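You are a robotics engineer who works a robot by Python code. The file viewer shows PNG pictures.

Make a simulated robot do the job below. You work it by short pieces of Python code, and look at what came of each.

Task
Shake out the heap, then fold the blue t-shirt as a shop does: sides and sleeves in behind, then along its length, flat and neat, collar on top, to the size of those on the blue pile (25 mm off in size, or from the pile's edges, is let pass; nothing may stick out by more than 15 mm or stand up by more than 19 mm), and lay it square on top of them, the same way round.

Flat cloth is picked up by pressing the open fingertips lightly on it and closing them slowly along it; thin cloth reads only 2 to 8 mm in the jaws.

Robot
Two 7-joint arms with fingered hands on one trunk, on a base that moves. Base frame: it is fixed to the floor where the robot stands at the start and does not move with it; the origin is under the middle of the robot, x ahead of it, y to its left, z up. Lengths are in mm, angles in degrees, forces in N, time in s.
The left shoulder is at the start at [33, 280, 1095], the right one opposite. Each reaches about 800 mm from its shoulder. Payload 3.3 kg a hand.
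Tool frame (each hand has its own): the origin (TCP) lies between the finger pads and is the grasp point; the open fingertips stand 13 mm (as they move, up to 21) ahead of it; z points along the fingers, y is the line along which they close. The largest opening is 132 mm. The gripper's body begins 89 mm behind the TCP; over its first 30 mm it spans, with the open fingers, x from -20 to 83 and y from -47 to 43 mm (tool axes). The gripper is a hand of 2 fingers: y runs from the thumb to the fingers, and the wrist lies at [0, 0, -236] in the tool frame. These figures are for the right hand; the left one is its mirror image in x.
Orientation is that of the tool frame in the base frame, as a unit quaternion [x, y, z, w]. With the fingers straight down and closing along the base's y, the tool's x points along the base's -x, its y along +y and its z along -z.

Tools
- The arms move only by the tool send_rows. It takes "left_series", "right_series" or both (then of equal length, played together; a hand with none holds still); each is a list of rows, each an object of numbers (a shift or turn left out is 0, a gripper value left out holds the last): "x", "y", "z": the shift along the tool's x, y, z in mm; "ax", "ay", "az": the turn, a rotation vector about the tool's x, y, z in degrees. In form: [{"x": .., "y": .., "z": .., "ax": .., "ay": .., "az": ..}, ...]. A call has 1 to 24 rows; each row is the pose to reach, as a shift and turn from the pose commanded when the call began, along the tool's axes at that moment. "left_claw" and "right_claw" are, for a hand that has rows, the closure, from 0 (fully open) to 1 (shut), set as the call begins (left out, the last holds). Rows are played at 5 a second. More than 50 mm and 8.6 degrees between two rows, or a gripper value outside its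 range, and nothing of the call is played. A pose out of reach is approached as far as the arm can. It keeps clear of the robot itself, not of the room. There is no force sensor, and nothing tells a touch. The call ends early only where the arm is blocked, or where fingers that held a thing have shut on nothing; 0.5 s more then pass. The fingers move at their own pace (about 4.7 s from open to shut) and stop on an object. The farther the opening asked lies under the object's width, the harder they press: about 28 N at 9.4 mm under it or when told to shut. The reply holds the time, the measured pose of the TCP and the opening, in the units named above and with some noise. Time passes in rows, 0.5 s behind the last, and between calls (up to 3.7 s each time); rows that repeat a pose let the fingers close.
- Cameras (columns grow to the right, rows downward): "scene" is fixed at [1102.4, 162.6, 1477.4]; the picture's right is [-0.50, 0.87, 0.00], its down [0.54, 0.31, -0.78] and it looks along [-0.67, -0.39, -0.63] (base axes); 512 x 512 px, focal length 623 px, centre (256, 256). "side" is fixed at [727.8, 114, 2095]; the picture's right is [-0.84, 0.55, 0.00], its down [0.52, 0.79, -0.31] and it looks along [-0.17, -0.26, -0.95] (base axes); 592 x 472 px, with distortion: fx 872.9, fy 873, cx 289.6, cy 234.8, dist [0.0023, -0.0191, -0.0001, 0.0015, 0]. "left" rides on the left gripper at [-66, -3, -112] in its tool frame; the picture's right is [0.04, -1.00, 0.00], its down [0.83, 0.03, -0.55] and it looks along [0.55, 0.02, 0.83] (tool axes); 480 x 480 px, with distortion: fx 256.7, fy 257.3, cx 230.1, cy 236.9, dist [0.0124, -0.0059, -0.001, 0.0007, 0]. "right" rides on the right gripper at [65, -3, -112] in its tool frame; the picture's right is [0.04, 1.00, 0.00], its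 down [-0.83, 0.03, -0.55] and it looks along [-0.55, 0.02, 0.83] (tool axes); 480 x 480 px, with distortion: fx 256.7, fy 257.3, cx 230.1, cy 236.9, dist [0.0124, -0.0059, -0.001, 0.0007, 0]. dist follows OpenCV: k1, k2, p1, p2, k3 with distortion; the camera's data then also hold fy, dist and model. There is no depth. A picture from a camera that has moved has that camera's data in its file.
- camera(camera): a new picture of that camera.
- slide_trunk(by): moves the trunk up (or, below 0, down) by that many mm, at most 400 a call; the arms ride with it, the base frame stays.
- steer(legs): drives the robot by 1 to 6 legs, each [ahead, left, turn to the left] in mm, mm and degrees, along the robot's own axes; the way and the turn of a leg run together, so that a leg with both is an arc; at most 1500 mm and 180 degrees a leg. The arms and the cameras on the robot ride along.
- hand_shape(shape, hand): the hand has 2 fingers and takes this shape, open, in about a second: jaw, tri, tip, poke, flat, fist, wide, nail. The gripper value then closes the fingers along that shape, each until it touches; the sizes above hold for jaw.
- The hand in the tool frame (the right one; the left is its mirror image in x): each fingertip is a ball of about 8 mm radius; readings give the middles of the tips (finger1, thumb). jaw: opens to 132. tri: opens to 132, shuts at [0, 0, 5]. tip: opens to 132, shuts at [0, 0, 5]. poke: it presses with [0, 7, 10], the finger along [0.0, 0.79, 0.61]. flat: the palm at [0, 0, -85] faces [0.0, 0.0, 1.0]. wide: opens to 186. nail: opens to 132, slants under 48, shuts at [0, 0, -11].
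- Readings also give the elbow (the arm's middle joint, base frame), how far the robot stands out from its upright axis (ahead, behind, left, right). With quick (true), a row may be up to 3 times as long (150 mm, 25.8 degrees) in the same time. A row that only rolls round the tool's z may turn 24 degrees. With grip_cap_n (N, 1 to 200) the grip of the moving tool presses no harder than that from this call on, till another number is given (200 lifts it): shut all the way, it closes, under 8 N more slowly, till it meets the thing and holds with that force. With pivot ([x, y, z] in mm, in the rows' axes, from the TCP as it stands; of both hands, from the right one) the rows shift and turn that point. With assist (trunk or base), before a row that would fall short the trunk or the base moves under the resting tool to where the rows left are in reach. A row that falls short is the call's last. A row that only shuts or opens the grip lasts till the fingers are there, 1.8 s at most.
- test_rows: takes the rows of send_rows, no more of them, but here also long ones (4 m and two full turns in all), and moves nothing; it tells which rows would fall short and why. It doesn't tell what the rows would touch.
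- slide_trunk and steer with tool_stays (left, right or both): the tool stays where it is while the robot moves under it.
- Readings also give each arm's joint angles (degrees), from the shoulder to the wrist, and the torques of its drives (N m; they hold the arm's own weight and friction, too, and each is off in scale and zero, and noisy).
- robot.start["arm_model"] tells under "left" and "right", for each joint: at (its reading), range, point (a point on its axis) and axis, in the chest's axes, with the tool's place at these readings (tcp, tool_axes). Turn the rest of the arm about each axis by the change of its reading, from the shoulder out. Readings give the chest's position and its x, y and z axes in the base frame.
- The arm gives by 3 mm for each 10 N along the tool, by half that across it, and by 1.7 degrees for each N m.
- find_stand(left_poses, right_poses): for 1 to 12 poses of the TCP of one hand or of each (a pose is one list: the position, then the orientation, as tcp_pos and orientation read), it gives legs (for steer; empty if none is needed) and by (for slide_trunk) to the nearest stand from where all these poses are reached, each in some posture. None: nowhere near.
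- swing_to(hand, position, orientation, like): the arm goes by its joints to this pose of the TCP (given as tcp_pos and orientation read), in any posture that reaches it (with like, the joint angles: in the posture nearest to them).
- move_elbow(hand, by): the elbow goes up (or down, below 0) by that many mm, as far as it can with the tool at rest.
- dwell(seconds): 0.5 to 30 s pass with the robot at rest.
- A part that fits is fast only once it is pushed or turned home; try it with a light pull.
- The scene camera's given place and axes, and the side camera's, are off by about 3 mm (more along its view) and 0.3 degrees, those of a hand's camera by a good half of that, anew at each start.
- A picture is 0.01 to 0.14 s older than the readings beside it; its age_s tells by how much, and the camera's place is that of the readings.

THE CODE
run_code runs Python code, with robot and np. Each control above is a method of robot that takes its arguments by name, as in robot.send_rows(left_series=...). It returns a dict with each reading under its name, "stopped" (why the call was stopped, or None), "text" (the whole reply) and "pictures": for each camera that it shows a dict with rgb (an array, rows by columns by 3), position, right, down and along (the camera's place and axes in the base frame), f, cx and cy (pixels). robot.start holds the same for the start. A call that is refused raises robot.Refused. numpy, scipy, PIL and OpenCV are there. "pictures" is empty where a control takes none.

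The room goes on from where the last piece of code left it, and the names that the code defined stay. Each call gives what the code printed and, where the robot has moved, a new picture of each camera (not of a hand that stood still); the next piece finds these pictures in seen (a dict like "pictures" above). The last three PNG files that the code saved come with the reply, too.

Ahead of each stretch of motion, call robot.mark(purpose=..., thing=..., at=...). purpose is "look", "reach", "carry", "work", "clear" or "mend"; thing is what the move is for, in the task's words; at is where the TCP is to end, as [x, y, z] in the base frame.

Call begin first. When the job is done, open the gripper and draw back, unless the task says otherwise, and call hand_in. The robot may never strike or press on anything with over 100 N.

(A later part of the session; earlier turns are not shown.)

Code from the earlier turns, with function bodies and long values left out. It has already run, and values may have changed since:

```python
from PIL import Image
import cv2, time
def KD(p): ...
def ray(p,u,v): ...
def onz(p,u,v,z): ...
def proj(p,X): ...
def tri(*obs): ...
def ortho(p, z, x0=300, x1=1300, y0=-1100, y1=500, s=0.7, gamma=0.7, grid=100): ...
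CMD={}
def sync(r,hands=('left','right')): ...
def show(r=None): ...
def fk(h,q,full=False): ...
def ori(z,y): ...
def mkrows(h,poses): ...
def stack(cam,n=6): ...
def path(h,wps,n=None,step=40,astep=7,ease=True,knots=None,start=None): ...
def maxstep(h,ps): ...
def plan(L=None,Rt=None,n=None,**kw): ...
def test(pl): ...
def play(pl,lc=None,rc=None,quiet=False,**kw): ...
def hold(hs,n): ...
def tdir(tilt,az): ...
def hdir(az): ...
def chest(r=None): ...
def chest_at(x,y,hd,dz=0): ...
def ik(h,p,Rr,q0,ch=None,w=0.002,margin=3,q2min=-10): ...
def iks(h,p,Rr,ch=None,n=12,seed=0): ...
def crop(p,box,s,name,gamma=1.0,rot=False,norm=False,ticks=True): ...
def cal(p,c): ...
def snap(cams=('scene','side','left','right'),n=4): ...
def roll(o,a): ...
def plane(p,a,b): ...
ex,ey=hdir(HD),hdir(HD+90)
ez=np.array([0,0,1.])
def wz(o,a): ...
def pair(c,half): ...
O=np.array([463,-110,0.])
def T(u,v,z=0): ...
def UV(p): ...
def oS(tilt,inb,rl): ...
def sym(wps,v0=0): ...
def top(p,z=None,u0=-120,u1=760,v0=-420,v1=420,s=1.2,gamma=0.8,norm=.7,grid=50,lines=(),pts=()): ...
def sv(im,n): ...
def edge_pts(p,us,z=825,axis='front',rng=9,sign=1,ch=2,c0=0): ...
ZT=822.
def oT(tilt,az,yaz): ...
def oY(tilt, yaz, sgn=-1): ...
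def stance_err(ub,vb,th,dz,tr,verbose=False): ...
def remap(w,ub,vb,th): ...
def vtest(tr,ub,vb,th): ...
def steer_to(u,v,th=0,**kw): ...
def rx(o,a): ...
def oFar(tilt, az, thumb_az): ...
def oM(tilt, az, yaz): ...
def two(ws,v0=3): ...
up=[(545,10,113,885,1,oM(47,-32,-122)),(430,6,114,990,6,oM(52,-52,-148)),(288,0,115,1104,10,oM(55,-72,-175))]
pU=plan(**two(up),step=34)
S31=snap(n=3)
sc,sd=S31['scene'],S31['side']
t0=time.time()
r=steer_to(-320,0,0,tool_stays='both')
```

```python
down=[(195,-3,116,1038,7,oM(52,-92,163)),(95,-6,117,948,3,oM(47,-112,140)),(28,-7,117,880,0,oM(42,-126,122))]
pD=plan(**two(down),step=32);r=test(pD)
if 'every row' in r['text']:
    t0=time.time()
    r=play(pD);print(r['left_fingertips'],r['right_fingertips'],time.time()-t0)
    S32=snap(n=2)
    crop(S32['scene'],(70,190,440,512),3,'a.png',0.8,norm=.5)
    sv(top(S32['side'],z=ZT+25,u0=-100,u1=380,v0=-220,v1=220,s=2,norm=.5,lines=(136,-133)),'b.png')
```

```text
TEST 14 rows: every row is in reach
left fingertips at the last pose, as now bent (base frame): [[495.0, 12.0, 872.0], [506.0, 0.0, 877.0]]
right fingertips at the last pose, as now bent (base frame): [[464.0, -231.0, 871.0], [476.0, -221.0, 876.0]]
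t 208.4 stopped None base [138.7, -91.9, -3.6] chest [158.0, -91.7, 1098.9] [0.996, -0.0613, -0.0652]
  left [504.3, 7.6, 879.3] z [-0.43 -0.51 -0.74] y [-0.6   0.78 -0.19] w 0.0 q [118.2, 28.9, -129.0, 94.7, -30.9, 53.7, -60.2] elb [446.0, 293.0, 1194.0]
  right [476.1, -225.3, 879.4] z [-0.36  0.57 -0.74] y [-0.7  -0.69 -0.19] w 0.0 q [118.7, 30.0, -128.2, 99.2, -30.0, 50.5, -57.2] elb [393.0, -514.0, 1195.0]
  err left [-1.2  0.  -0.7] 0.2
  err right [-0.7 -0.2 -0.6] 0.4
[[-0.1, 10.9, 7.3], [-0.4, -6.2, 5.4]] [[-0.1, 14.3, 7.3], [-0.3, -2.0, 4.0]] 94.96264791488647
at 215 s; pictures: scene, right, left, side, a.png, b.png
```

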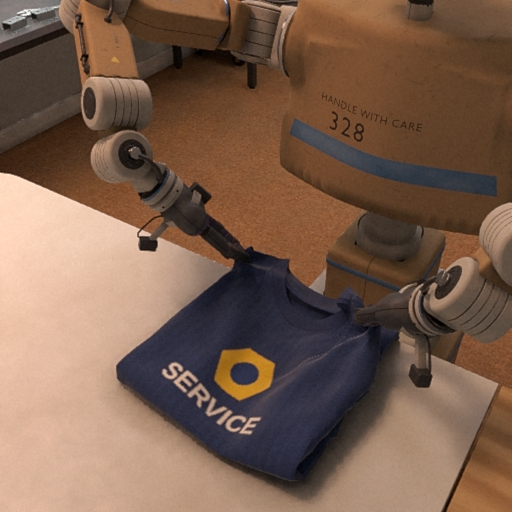

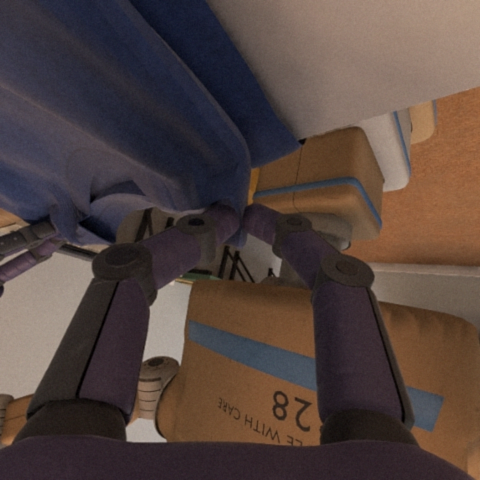

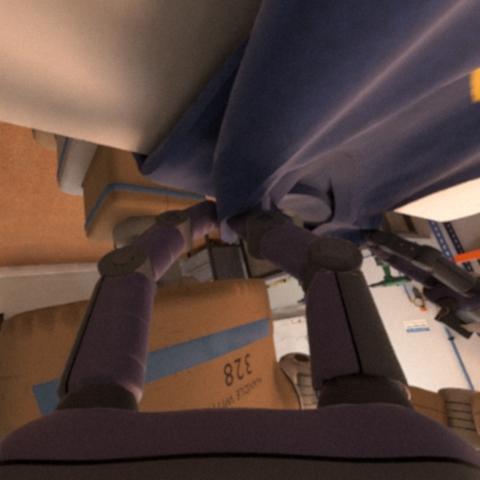

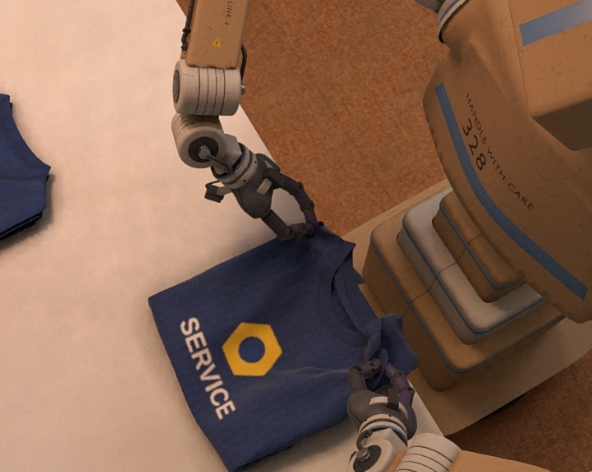

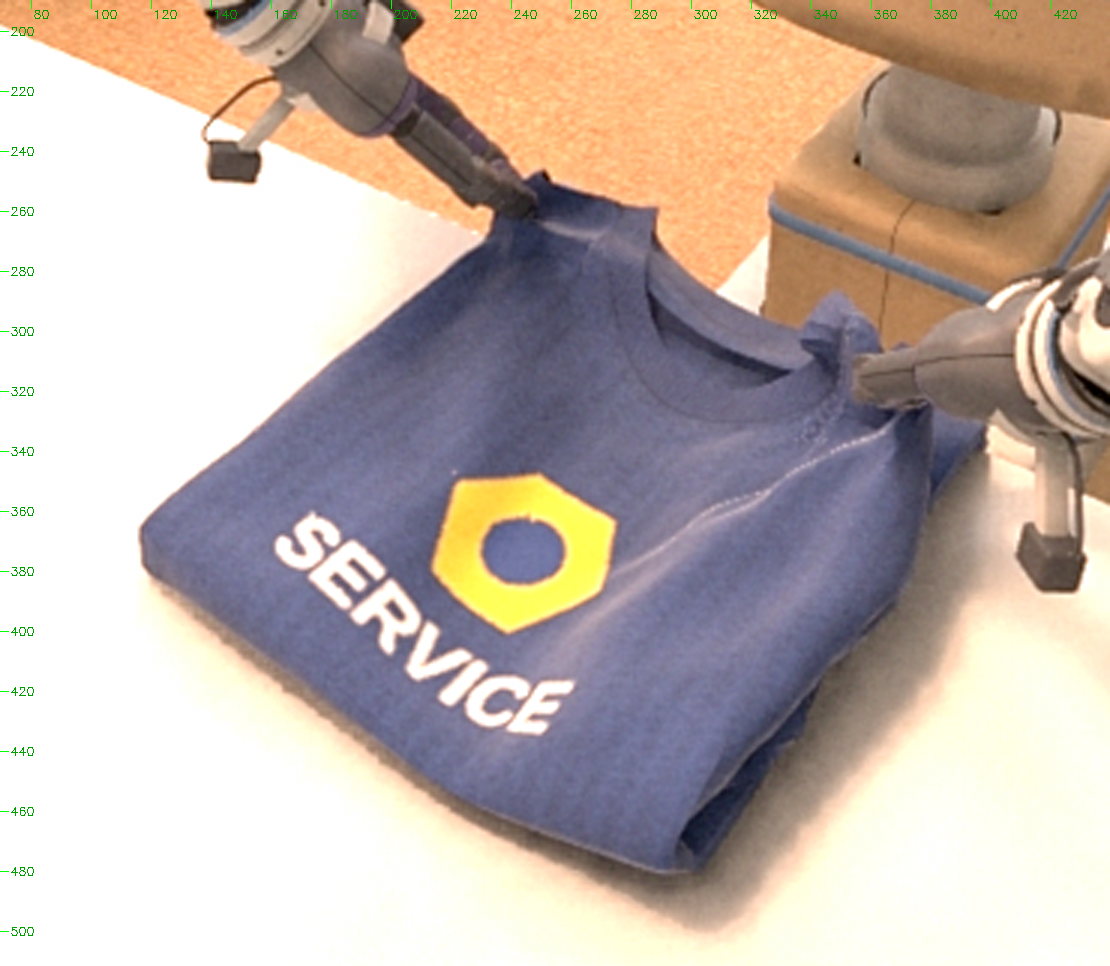

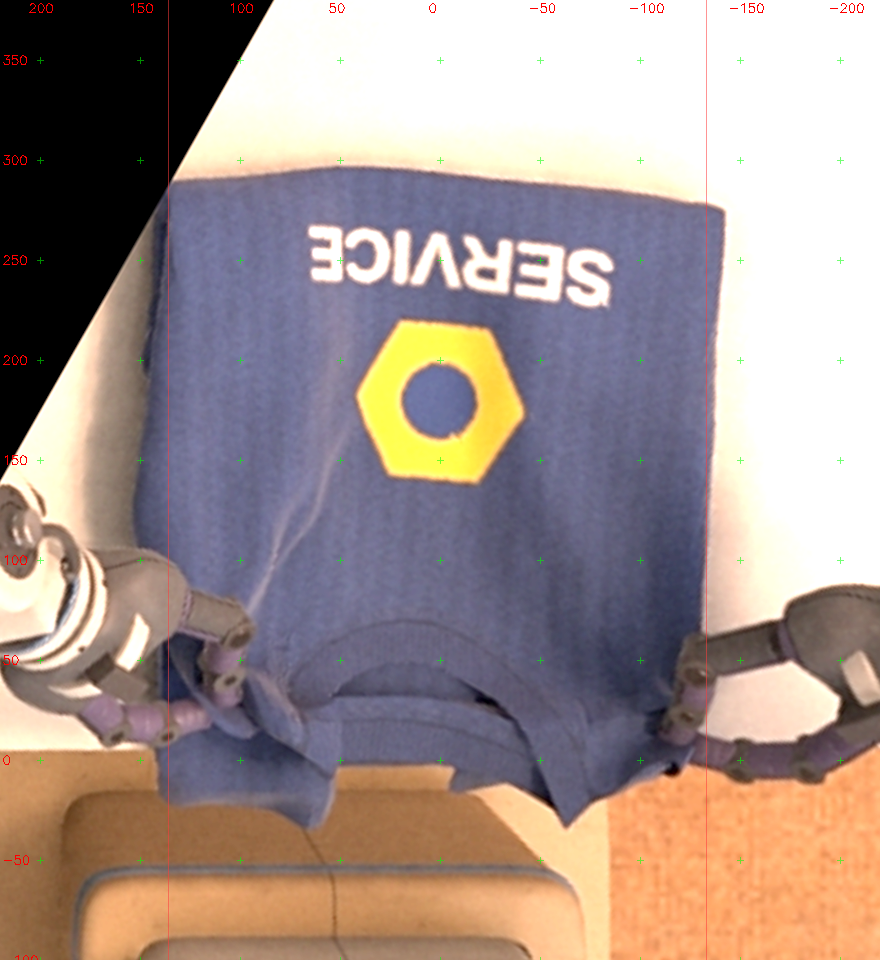

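```python
print(UV(CMD['left'][0]),UV(CMD['right'][0]))
pD=plan(**two([(-14,0,117,868,0,oM(46,-122,120))],v0=3),step=16);r=test(pD)
if 'every row' in r['text']:
    t0=time.time()
    r=play(pD);print(r['left_fingertips'],r['right_fingertips'],time.time()-t0)
    S33=snap(n=2)
    crop(S33['scene'],(100,200,450,500),3,'a.png',0.8,norm=.5)
    sv(top(S33['side'],z=ZT+25,u0=-100,u1=340,v0=-220,v1=220,s=2,norm=.5,lines=(136,-133)),'b.png')
```

```text
[ 35. 120. 880.] [  21. -114.  880.]
TEST 6 rows: every row is in reach
left fingertips at the last pose, as now bent (base frame): [[446.0, 14.0, 860.0], [457.0, 3.0, 865.0]]
right fingertips at the last pose, as now bent (base frame): [[429.0, -228.0, 859.0], [441.0, -219.0, 865.0]]
t 218.3 stopped None base [138.7, -91.9, -3.6] chest [157.5, -91.6, 1100.1] [0.996, -0.0613, -0.0643]
  left [456.1, 10.9, 867.7] z [-0.42 -0.58 -0.7 ] y [-0.62  0.74 -0.25] w 0.0 q [114.1, 39.4, -124.2, 108.9, -31.4, 43.4, -59.9] elb [430.0, 339.0, 1170.0]
  right [441.0, -222.8, 867.5] z [-0.34  0.63 -0.69] y [-0.71 -0.66 -0.25] w 0.0 q [113.6, 38.5, -123.5, 109.0, -30.9, 42.6, -58.8] elb [378.0, -549.0, 1169.0]
  err left [-0.5  0.3 -0.3] 0.1
  err right [-0.9  0.1 -0.5] 0.1
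[[-0.2, 9.3, 7.2], [-0.4, -6.2, 5.4]] [[-0.1, 14.3, 7.3], [-0.3, -2.0, 4.0]] 64.1509153842926
at 224 s; pictures: scene, right, left, side, a.png, b.png
```

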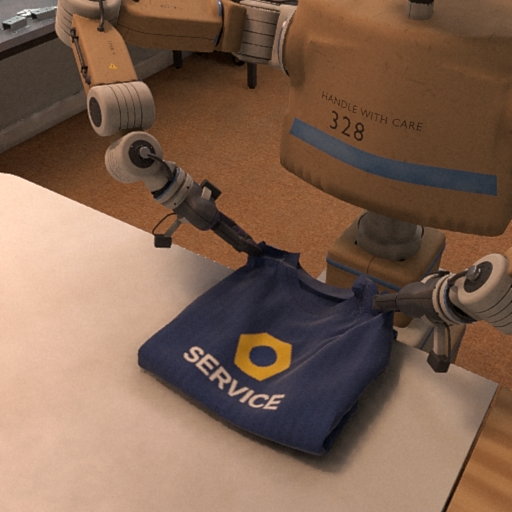

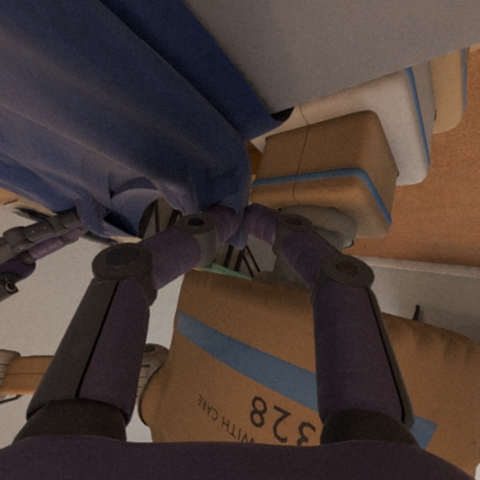

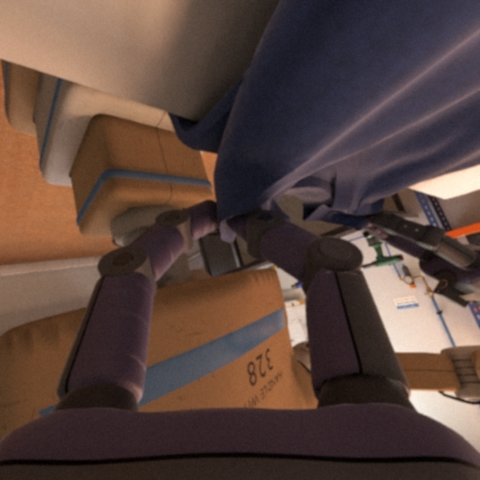

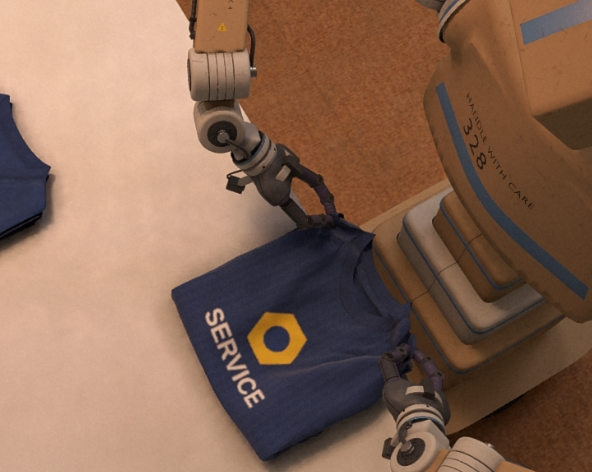

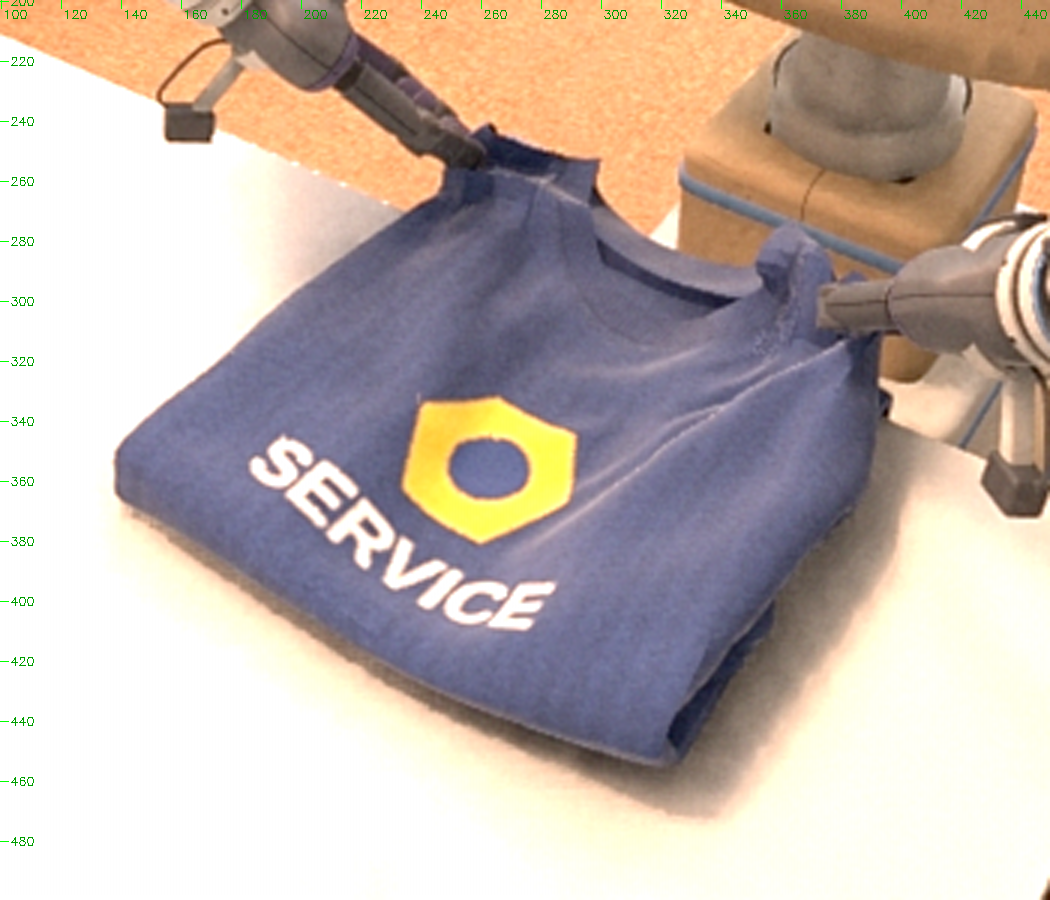

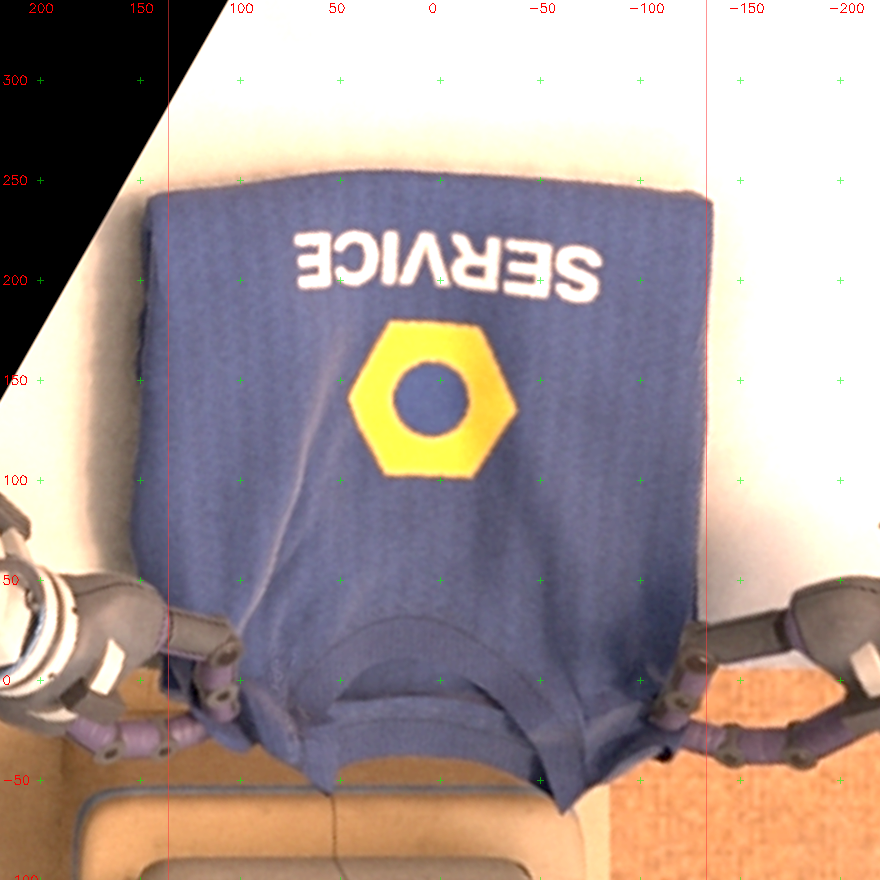

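```python
import inspect
print(show())
```

```text
t 218.3 stopped None base [138.7, -91.9, -3.6] chest [157.5, -91.6, 1100.1] [0.996, -0.0613, -0.0643]
  left [456.1, 10.9, 867.7] z [-0.42 -0.58 -0.7 ] y [-0.62  0.74 -0.25] w 0.0 q [114.1, 39.4, -124.2, 108.9, -31.4, 43.4, -59.9] elb [430.0, 339.0, 1170.0]
  right [441.0, -222.8, 867.5] z [-0.34  0.63 -0.69] y [-0.71 -0.66 -0.25] w 0.0 q [113.6, 38.5, -123.5, 109.0, -30.9, 42.6, -58.8] elb [378.0, -549.0, 1169.0]
None
at 224 s; pictures: none, as the robot has not moved
```

```python
P=snap(n=2)
sv(top(P['side'],z=845,u0=-160,u1=400,v0=-300,v1=300,s=1.6),'a.png')
crop(P['scene'],(0,0,512,512),2,'b.png',gamma=.8)
im=np.hstack([P['left']['rgb'],P['right']['rgb']]).astype(np.float32)/255
Image.fromarray((255*cv2.resize(im**.7,None,fx=1.6,fy=1.6,interpolation=cv2.INTER_CUBIC).clip(0,1)).astype(np.uint8)).save('c.png')
```

```text
at 224 s; pictures: a.png, b.png, c.png
```

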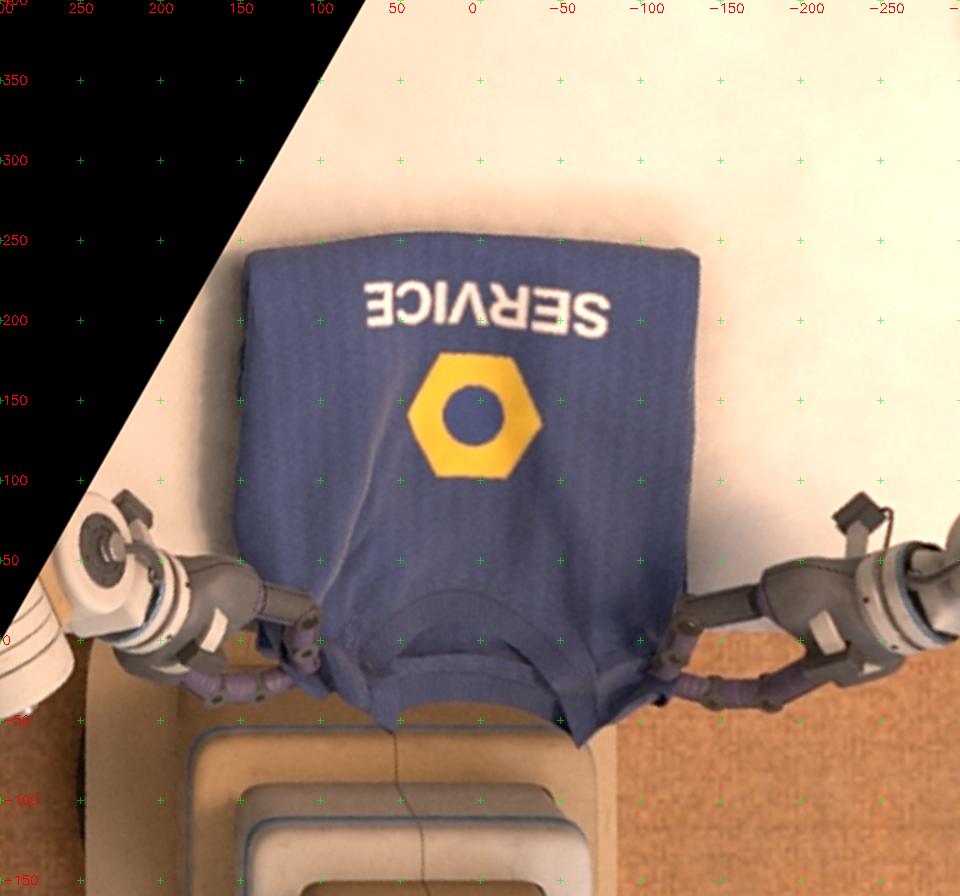

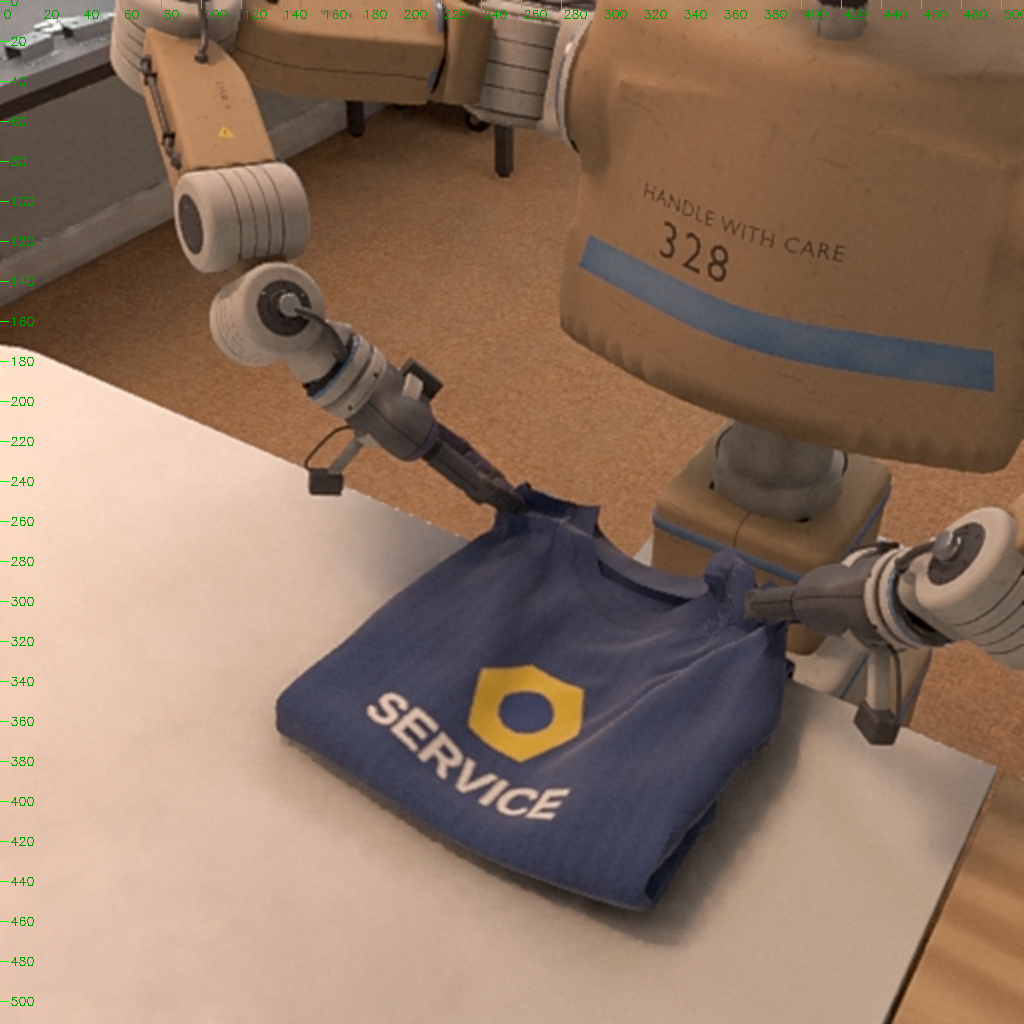

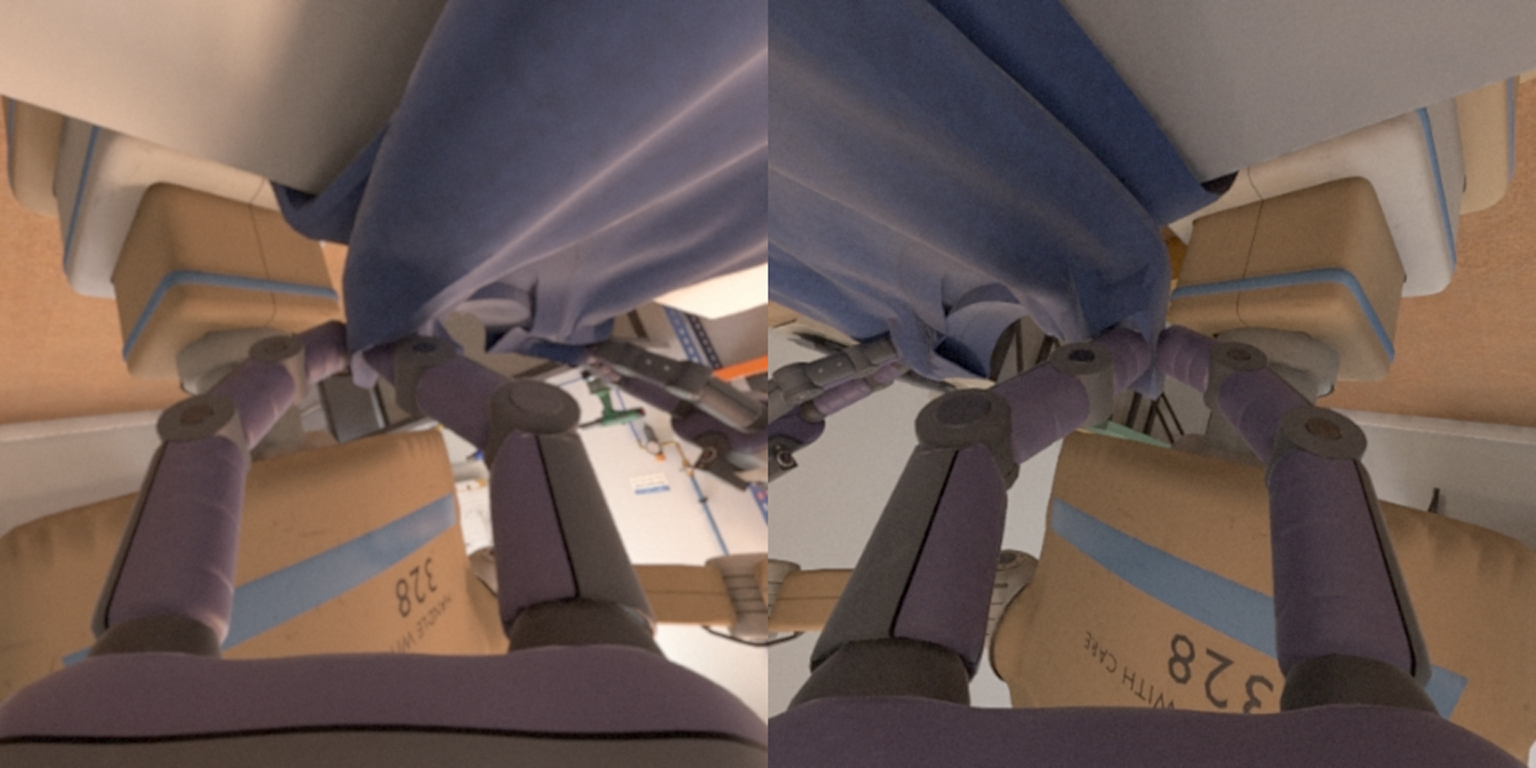

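```python
crop(P['left'],(140,40,300,260),5,'a.png',gamma=.6)
crop(P['right'],(170,40,330,260),5,'b.png',gamma=.6)
def rayuv(p,x,y,us):
    o,d=ray(p,x,y)
    for u_ in us:
        t=(u_-UV(o)[0])/(d@ex);print((x,y),u_,UV(o+t*d).round(0))
for c in ('left','right'): print(c,UV(P[c]['position']).round())
rayuv(P['left'],170,115,[0,-10,-20,-30,-40])
rayuv(P['right'],293,109,[0,-10,-20,-30,-40])
```

```text
left [ 72. 210. 901.]
right [  72. -203.  901.]
(170, 115) 0 [  0. 151. 825.]
(170, 115) -10 [-10. 143. 814.]
(170, 115) -20 [-20. 135. 803.]
(170, 115) -30 [-30. 126. 793.]
(170, 115) -40 [-40. 118. 782.]
(293, 109) 0 [   0. -145.  822.]
(293, 109) -10 [ -10. -137.  811.]
(293, 109) -20 [ -20. -129.  800.]
(293, 109) -30 [ -30. -121.  789.]
(293, 109) -40 [ -40. -113.  778.]
at 224 s; pictures: a.png, b.png
```

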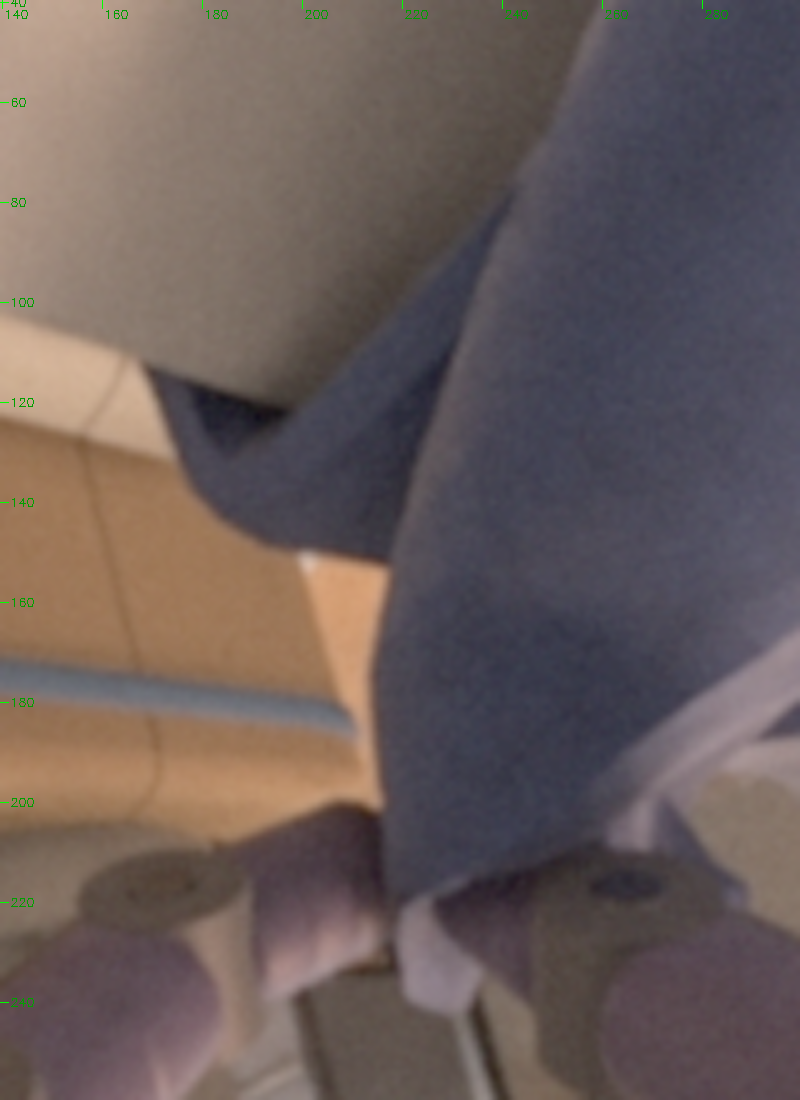

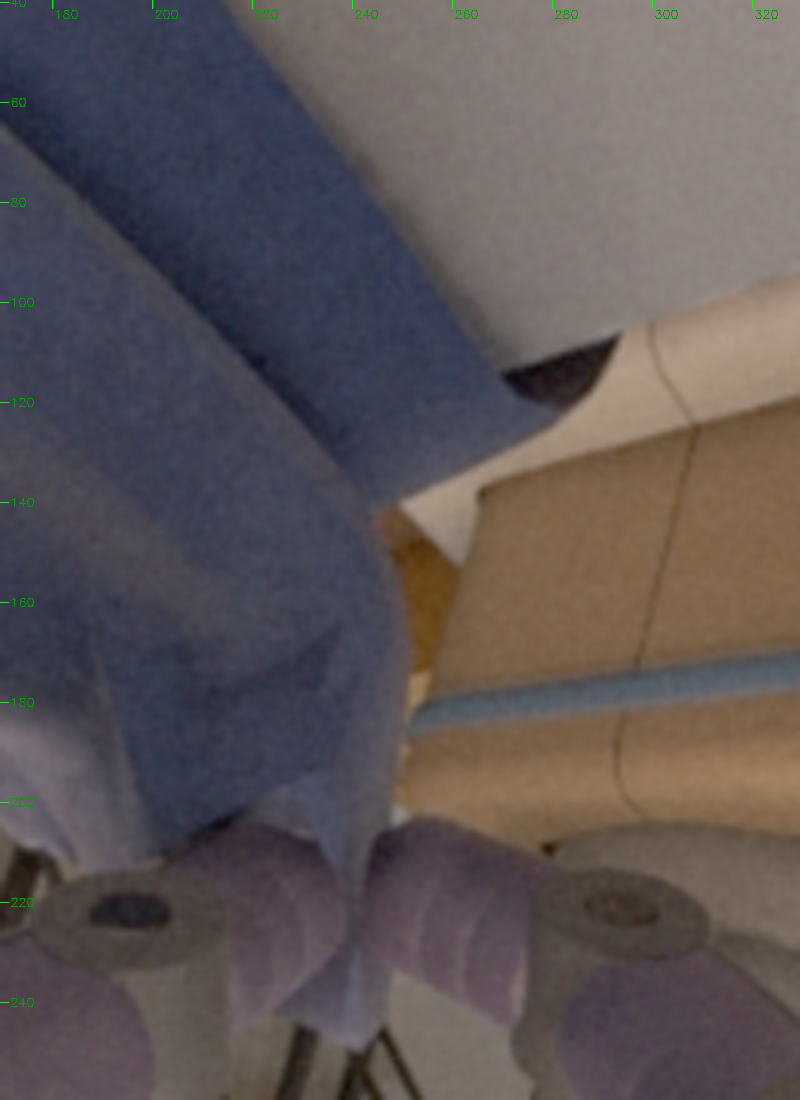

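```python
crop(S31['scene'],(70,190,420,510),3,'a.png',0.8,norm=.5)
crop(S31['side'],(90,230,310,472),4,'b.png',0.8,norm=.5)
sv(top(S32['side'],z=ZT+25,u0=-100,u1=380,v0=-220,v1=220,s=2,norm=.5,lines=(136,-133)),'c.png')
```

```text
at 224 s; pictures: a.png, b.png, c.png
```

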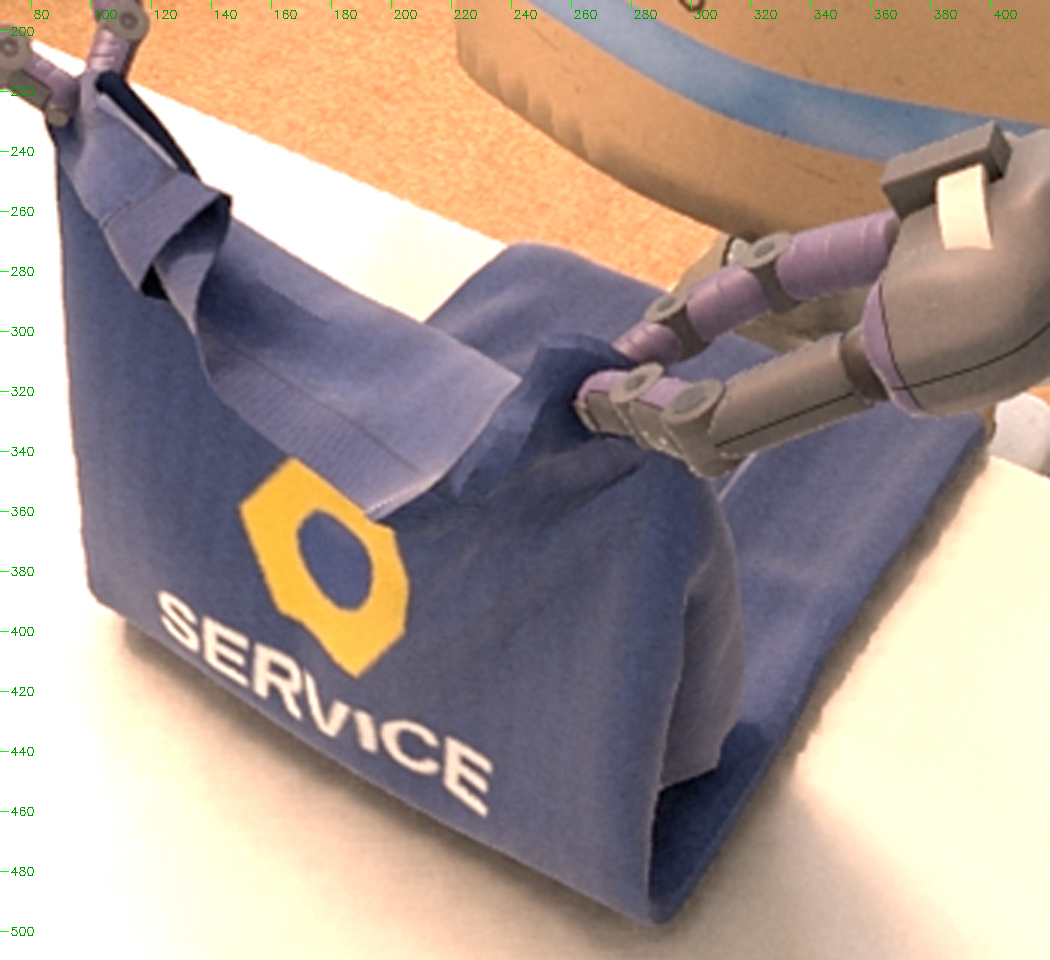

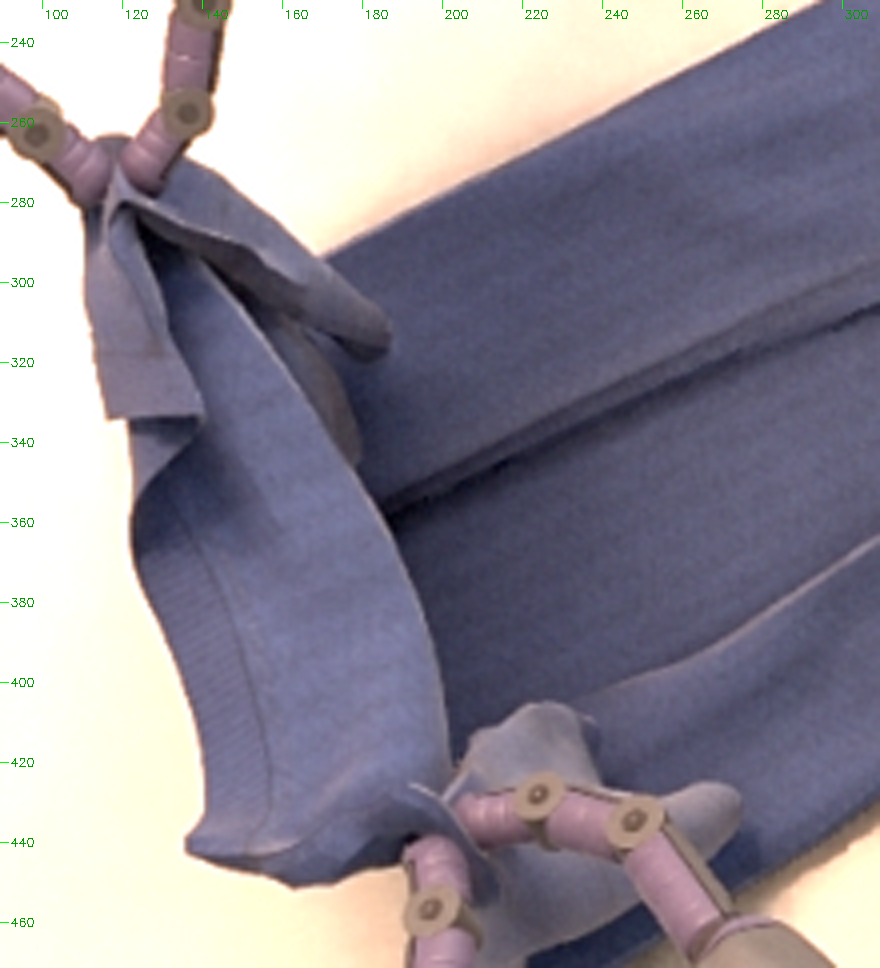

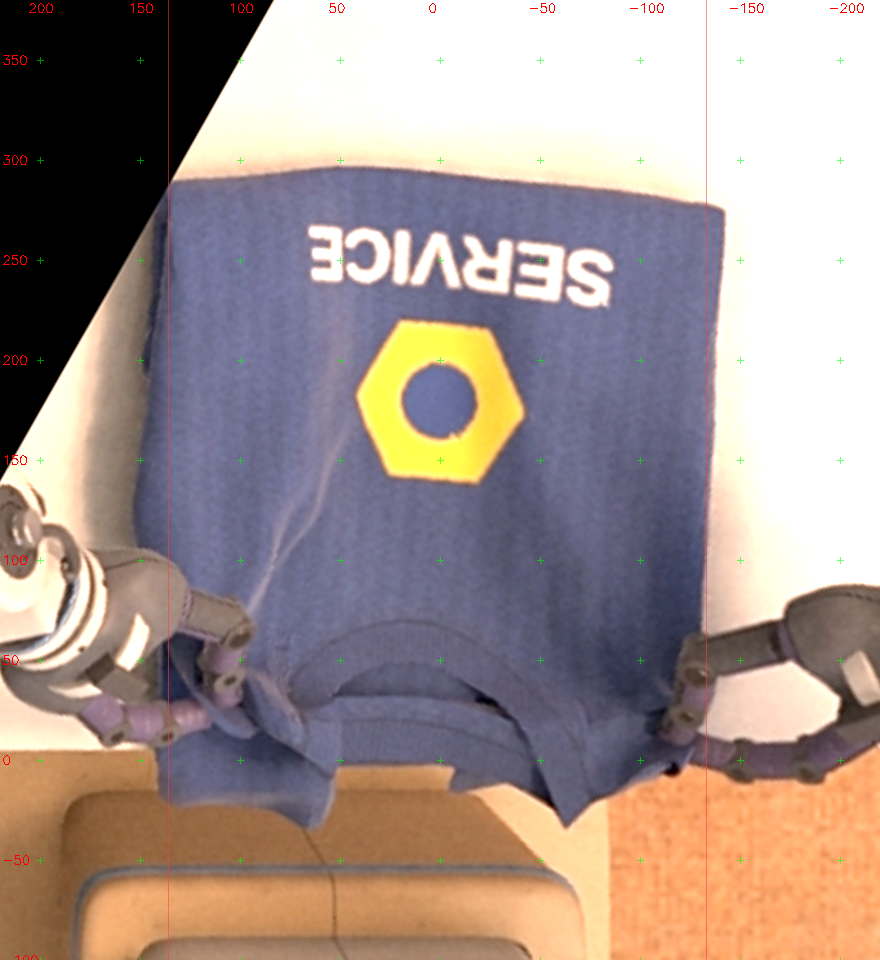

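```python
P2=snap(('scene','side'),n=10)
from scipy.ndimage import gaussian_filter as gf
def rect(p,z,u0,u1,v0,v1,s=1.):
    H=int((u1-u0)*s);W=int((v1-v0)*s)
    U,V=np.meshgrid(u1-(np.arange(H)+.5)/s,v1-(np.arange(W)+.5)/s,indexing='ij')
    X=O+U.reshape(-1,1)*ex+V.reshape(-1,1)*ey+ez*z
    uv=proj(p,X).astype(np.float32)
    g=np.log(p['rgb'].astype(np.float32).mean(2)+5)
    return cv2.remap(g,uv[:,0].reshape(H,W),uv[:,1].reshape(H,W),cv2.INTER_CUBIC)
def sweep(pa,pb,box,zs,sig=8):
    out=[]
    for z in zs:
        a=rect(pa,z,*box);b=rect(pb,z,*box)
        a=gf(a,1)-gf(a,6);b=gf(b,1)-gf(b,6)
        out.append(gf(a*b,sig)/np.sqrt(gf(a*a,sig)*gf(b*b,sig)+1e-12))
    return np.array(out)
zs=np.arange(822,880,1.);box=(-20,270,-160,170)
C=sweep(P2['scene'],P2['side'],box,zs)
for u_ in (215,200,175,140,105):
    print(u_,[(v_,int(zs[C[:,270-u_,170-v_].argmax()]-822),round(float(C[:,270-u_,170-v_].max()),2)) for v_ in (65,35,0,-35,-70)])
crop(P2['scene'],(120,230,420,480),3.4,'a.png',0.8,norm=.5)
print(proj(P2['side'],np.array([T(250,150,840),T(250,-140,840),T(-60,150,840),T(-60,-140,840)])))
crop(P2['side'],(100,190,400,472),3.4,'b.png',0.8,norm=.5)
for c,pts in (('left',[(200,123),(243,75)]),('right',[(268,113),(215,42)])):
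    for q in pts: print(c,q,UV(onz(P[c],*q,828)).round())
```

```text
215 [(65, 34, 0.52), (35, 20, 0.84), (0, 19, 0.94), (-35, 30, 0.87), (-70, 33, 0.98)]
200 [(65, 34, 0.6), (35, 18, 0.84), (0, 17, 0.89), (-35, 30, 0.85), (-70, 33, 0.98)]
175 [(65, 32, 0.3), (35, 16, 0.9), (0, 12, 0.96), (-35, 31, 0.89), (-70, 32, 0.98)]
140 [(65, 32, 0.65), (35, 18, 0.82), (0, 12, 0.92), (-35, 27, 0.84), (-70, 32, 0.82)]
105 [(65, 36, 0.73), (35, 11, 0.76), (0, 10, 0.96), (-35, 17, 0.76), (-70, 32, 0.78)]
[[259.07386945 467.37139988]
 [164.23161936 292.16130584]
 [446.28464025 358.10282206]
 [343.70126925 195.53442831]]
left (200, 123) [  4. 139. 828.]
left (243, 75) [ 31. 139. 828.]
right (268, 113) [   8. -140.  828.]
right (215, 42) [  40. -141.  828.]
at 224 s; pictures: a.png, b.png
```

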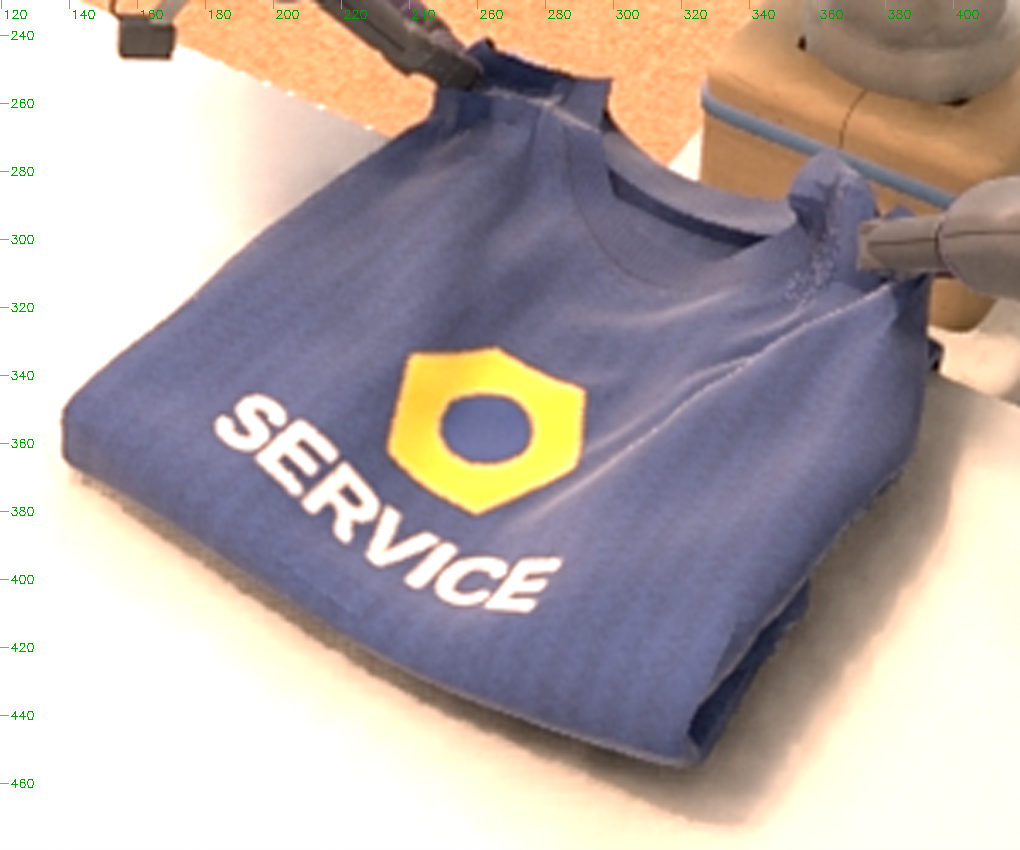

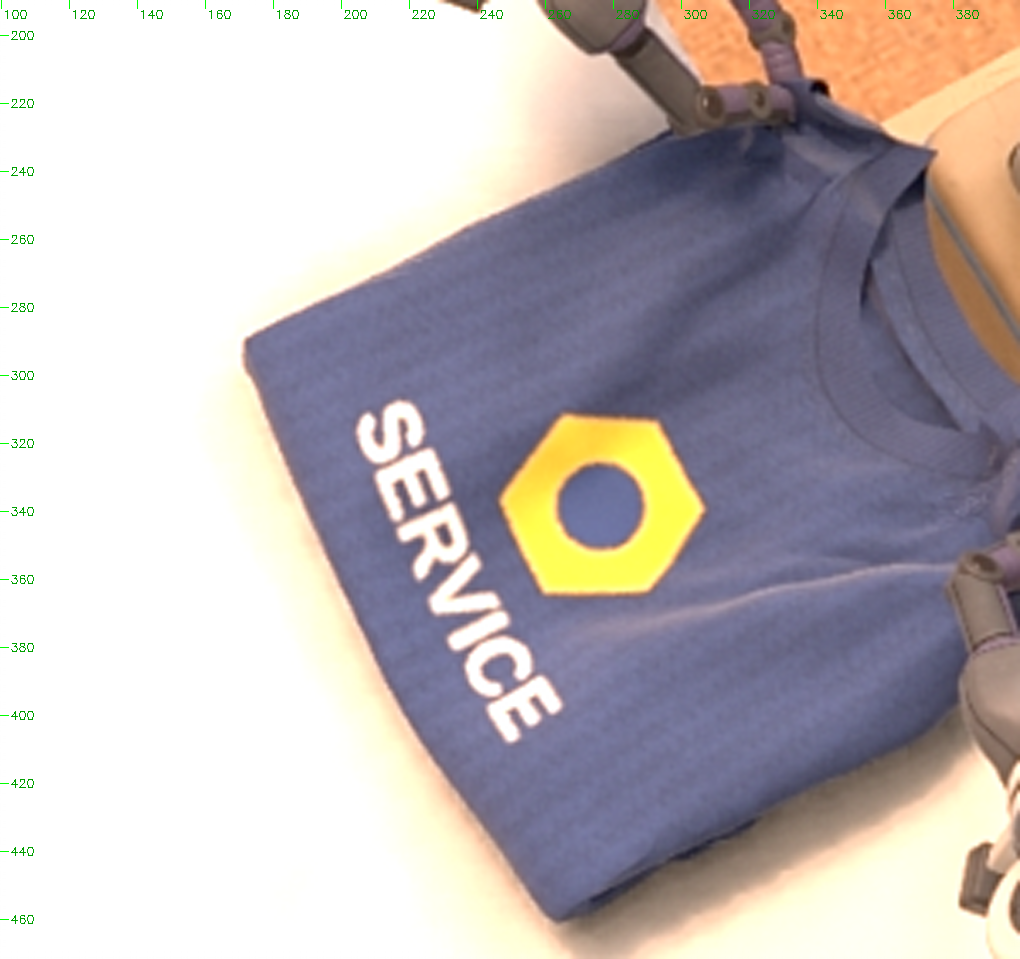

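```python
def front(p,u_,v0=-180,v1=180,z0=810,z1=1150,s=2.5,norm=.5,gamma=.8):
    H=int((z1-z0)*s);W=int((v1-v0)*s)
    Z,V=np.meshgrid(z1-(np.arange(H)+.5)/s,v0+(np.arange(W)+.5)/s,indexing='ij')
    X=O+u_*ex+V.reshape(-1,1)*ey+Z.reshape(-1,1)*ez
    uv=proj(p,X).astype(np.float32)
    im=cv2.remap(p['rgb'],uv[:,0].reshape(H,W),uv[:,1].reshape(H,W),cv2.INTER_CUBIC)
    im=np.ascontiguousarray((255*np.clip(im/255./norm,0,1)**gamma).astype(np.uint8))
    for z_ in range(int(np.ceil(z0/25)*25),z1,25):
        cv2.putText(im,str(z_),(2,int((z1-z_)*s)+4),0,.42,(255,0,0),1)
        for v_ in range(int(np.ceil(v0/50)*50),v1,50): cv2.drawMarker(im,(int((v_-v0)*s),int((z1-z_)*s)),(0,255,0),cv2.MARKER_CROSS,6,1)
    for v_ in range(int(np.ceil(v0/50)*50),v1,50): cv2.putText(im,str(v_),(int((v_-v0)*s)-12,12),0,.42,(255,0,0),1)
    return im
sv(front(S31['scene'],292),'a.png')
up2=[(60,-2,117,945,1,oM(47,-112,140)),(160,-1,116,1035,2,oM(52,-92,163)),(262,0,116,1104,3,oM(57,-70,-172)),(392,0,116,1122,3,oM(68,-42,-142))]
pU=plan(**two(up2,v0=-4),step=32);r=test(pU);print(len(pU['left']))
```

```text
TEST 18 rows: every row is in reach
left fingertips at the last pose, as now bent (base frame): [[857.0, -34.0, 1115.0], [868.0, -22.0, 1117.0]]
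right fingertips at the last pose, as now bent (base frame): [[841.0, -240.0, 1121.0], [850.0, -254.0, 1124.0]]
18
at 224 s; pictures: scene, side, a.png
```

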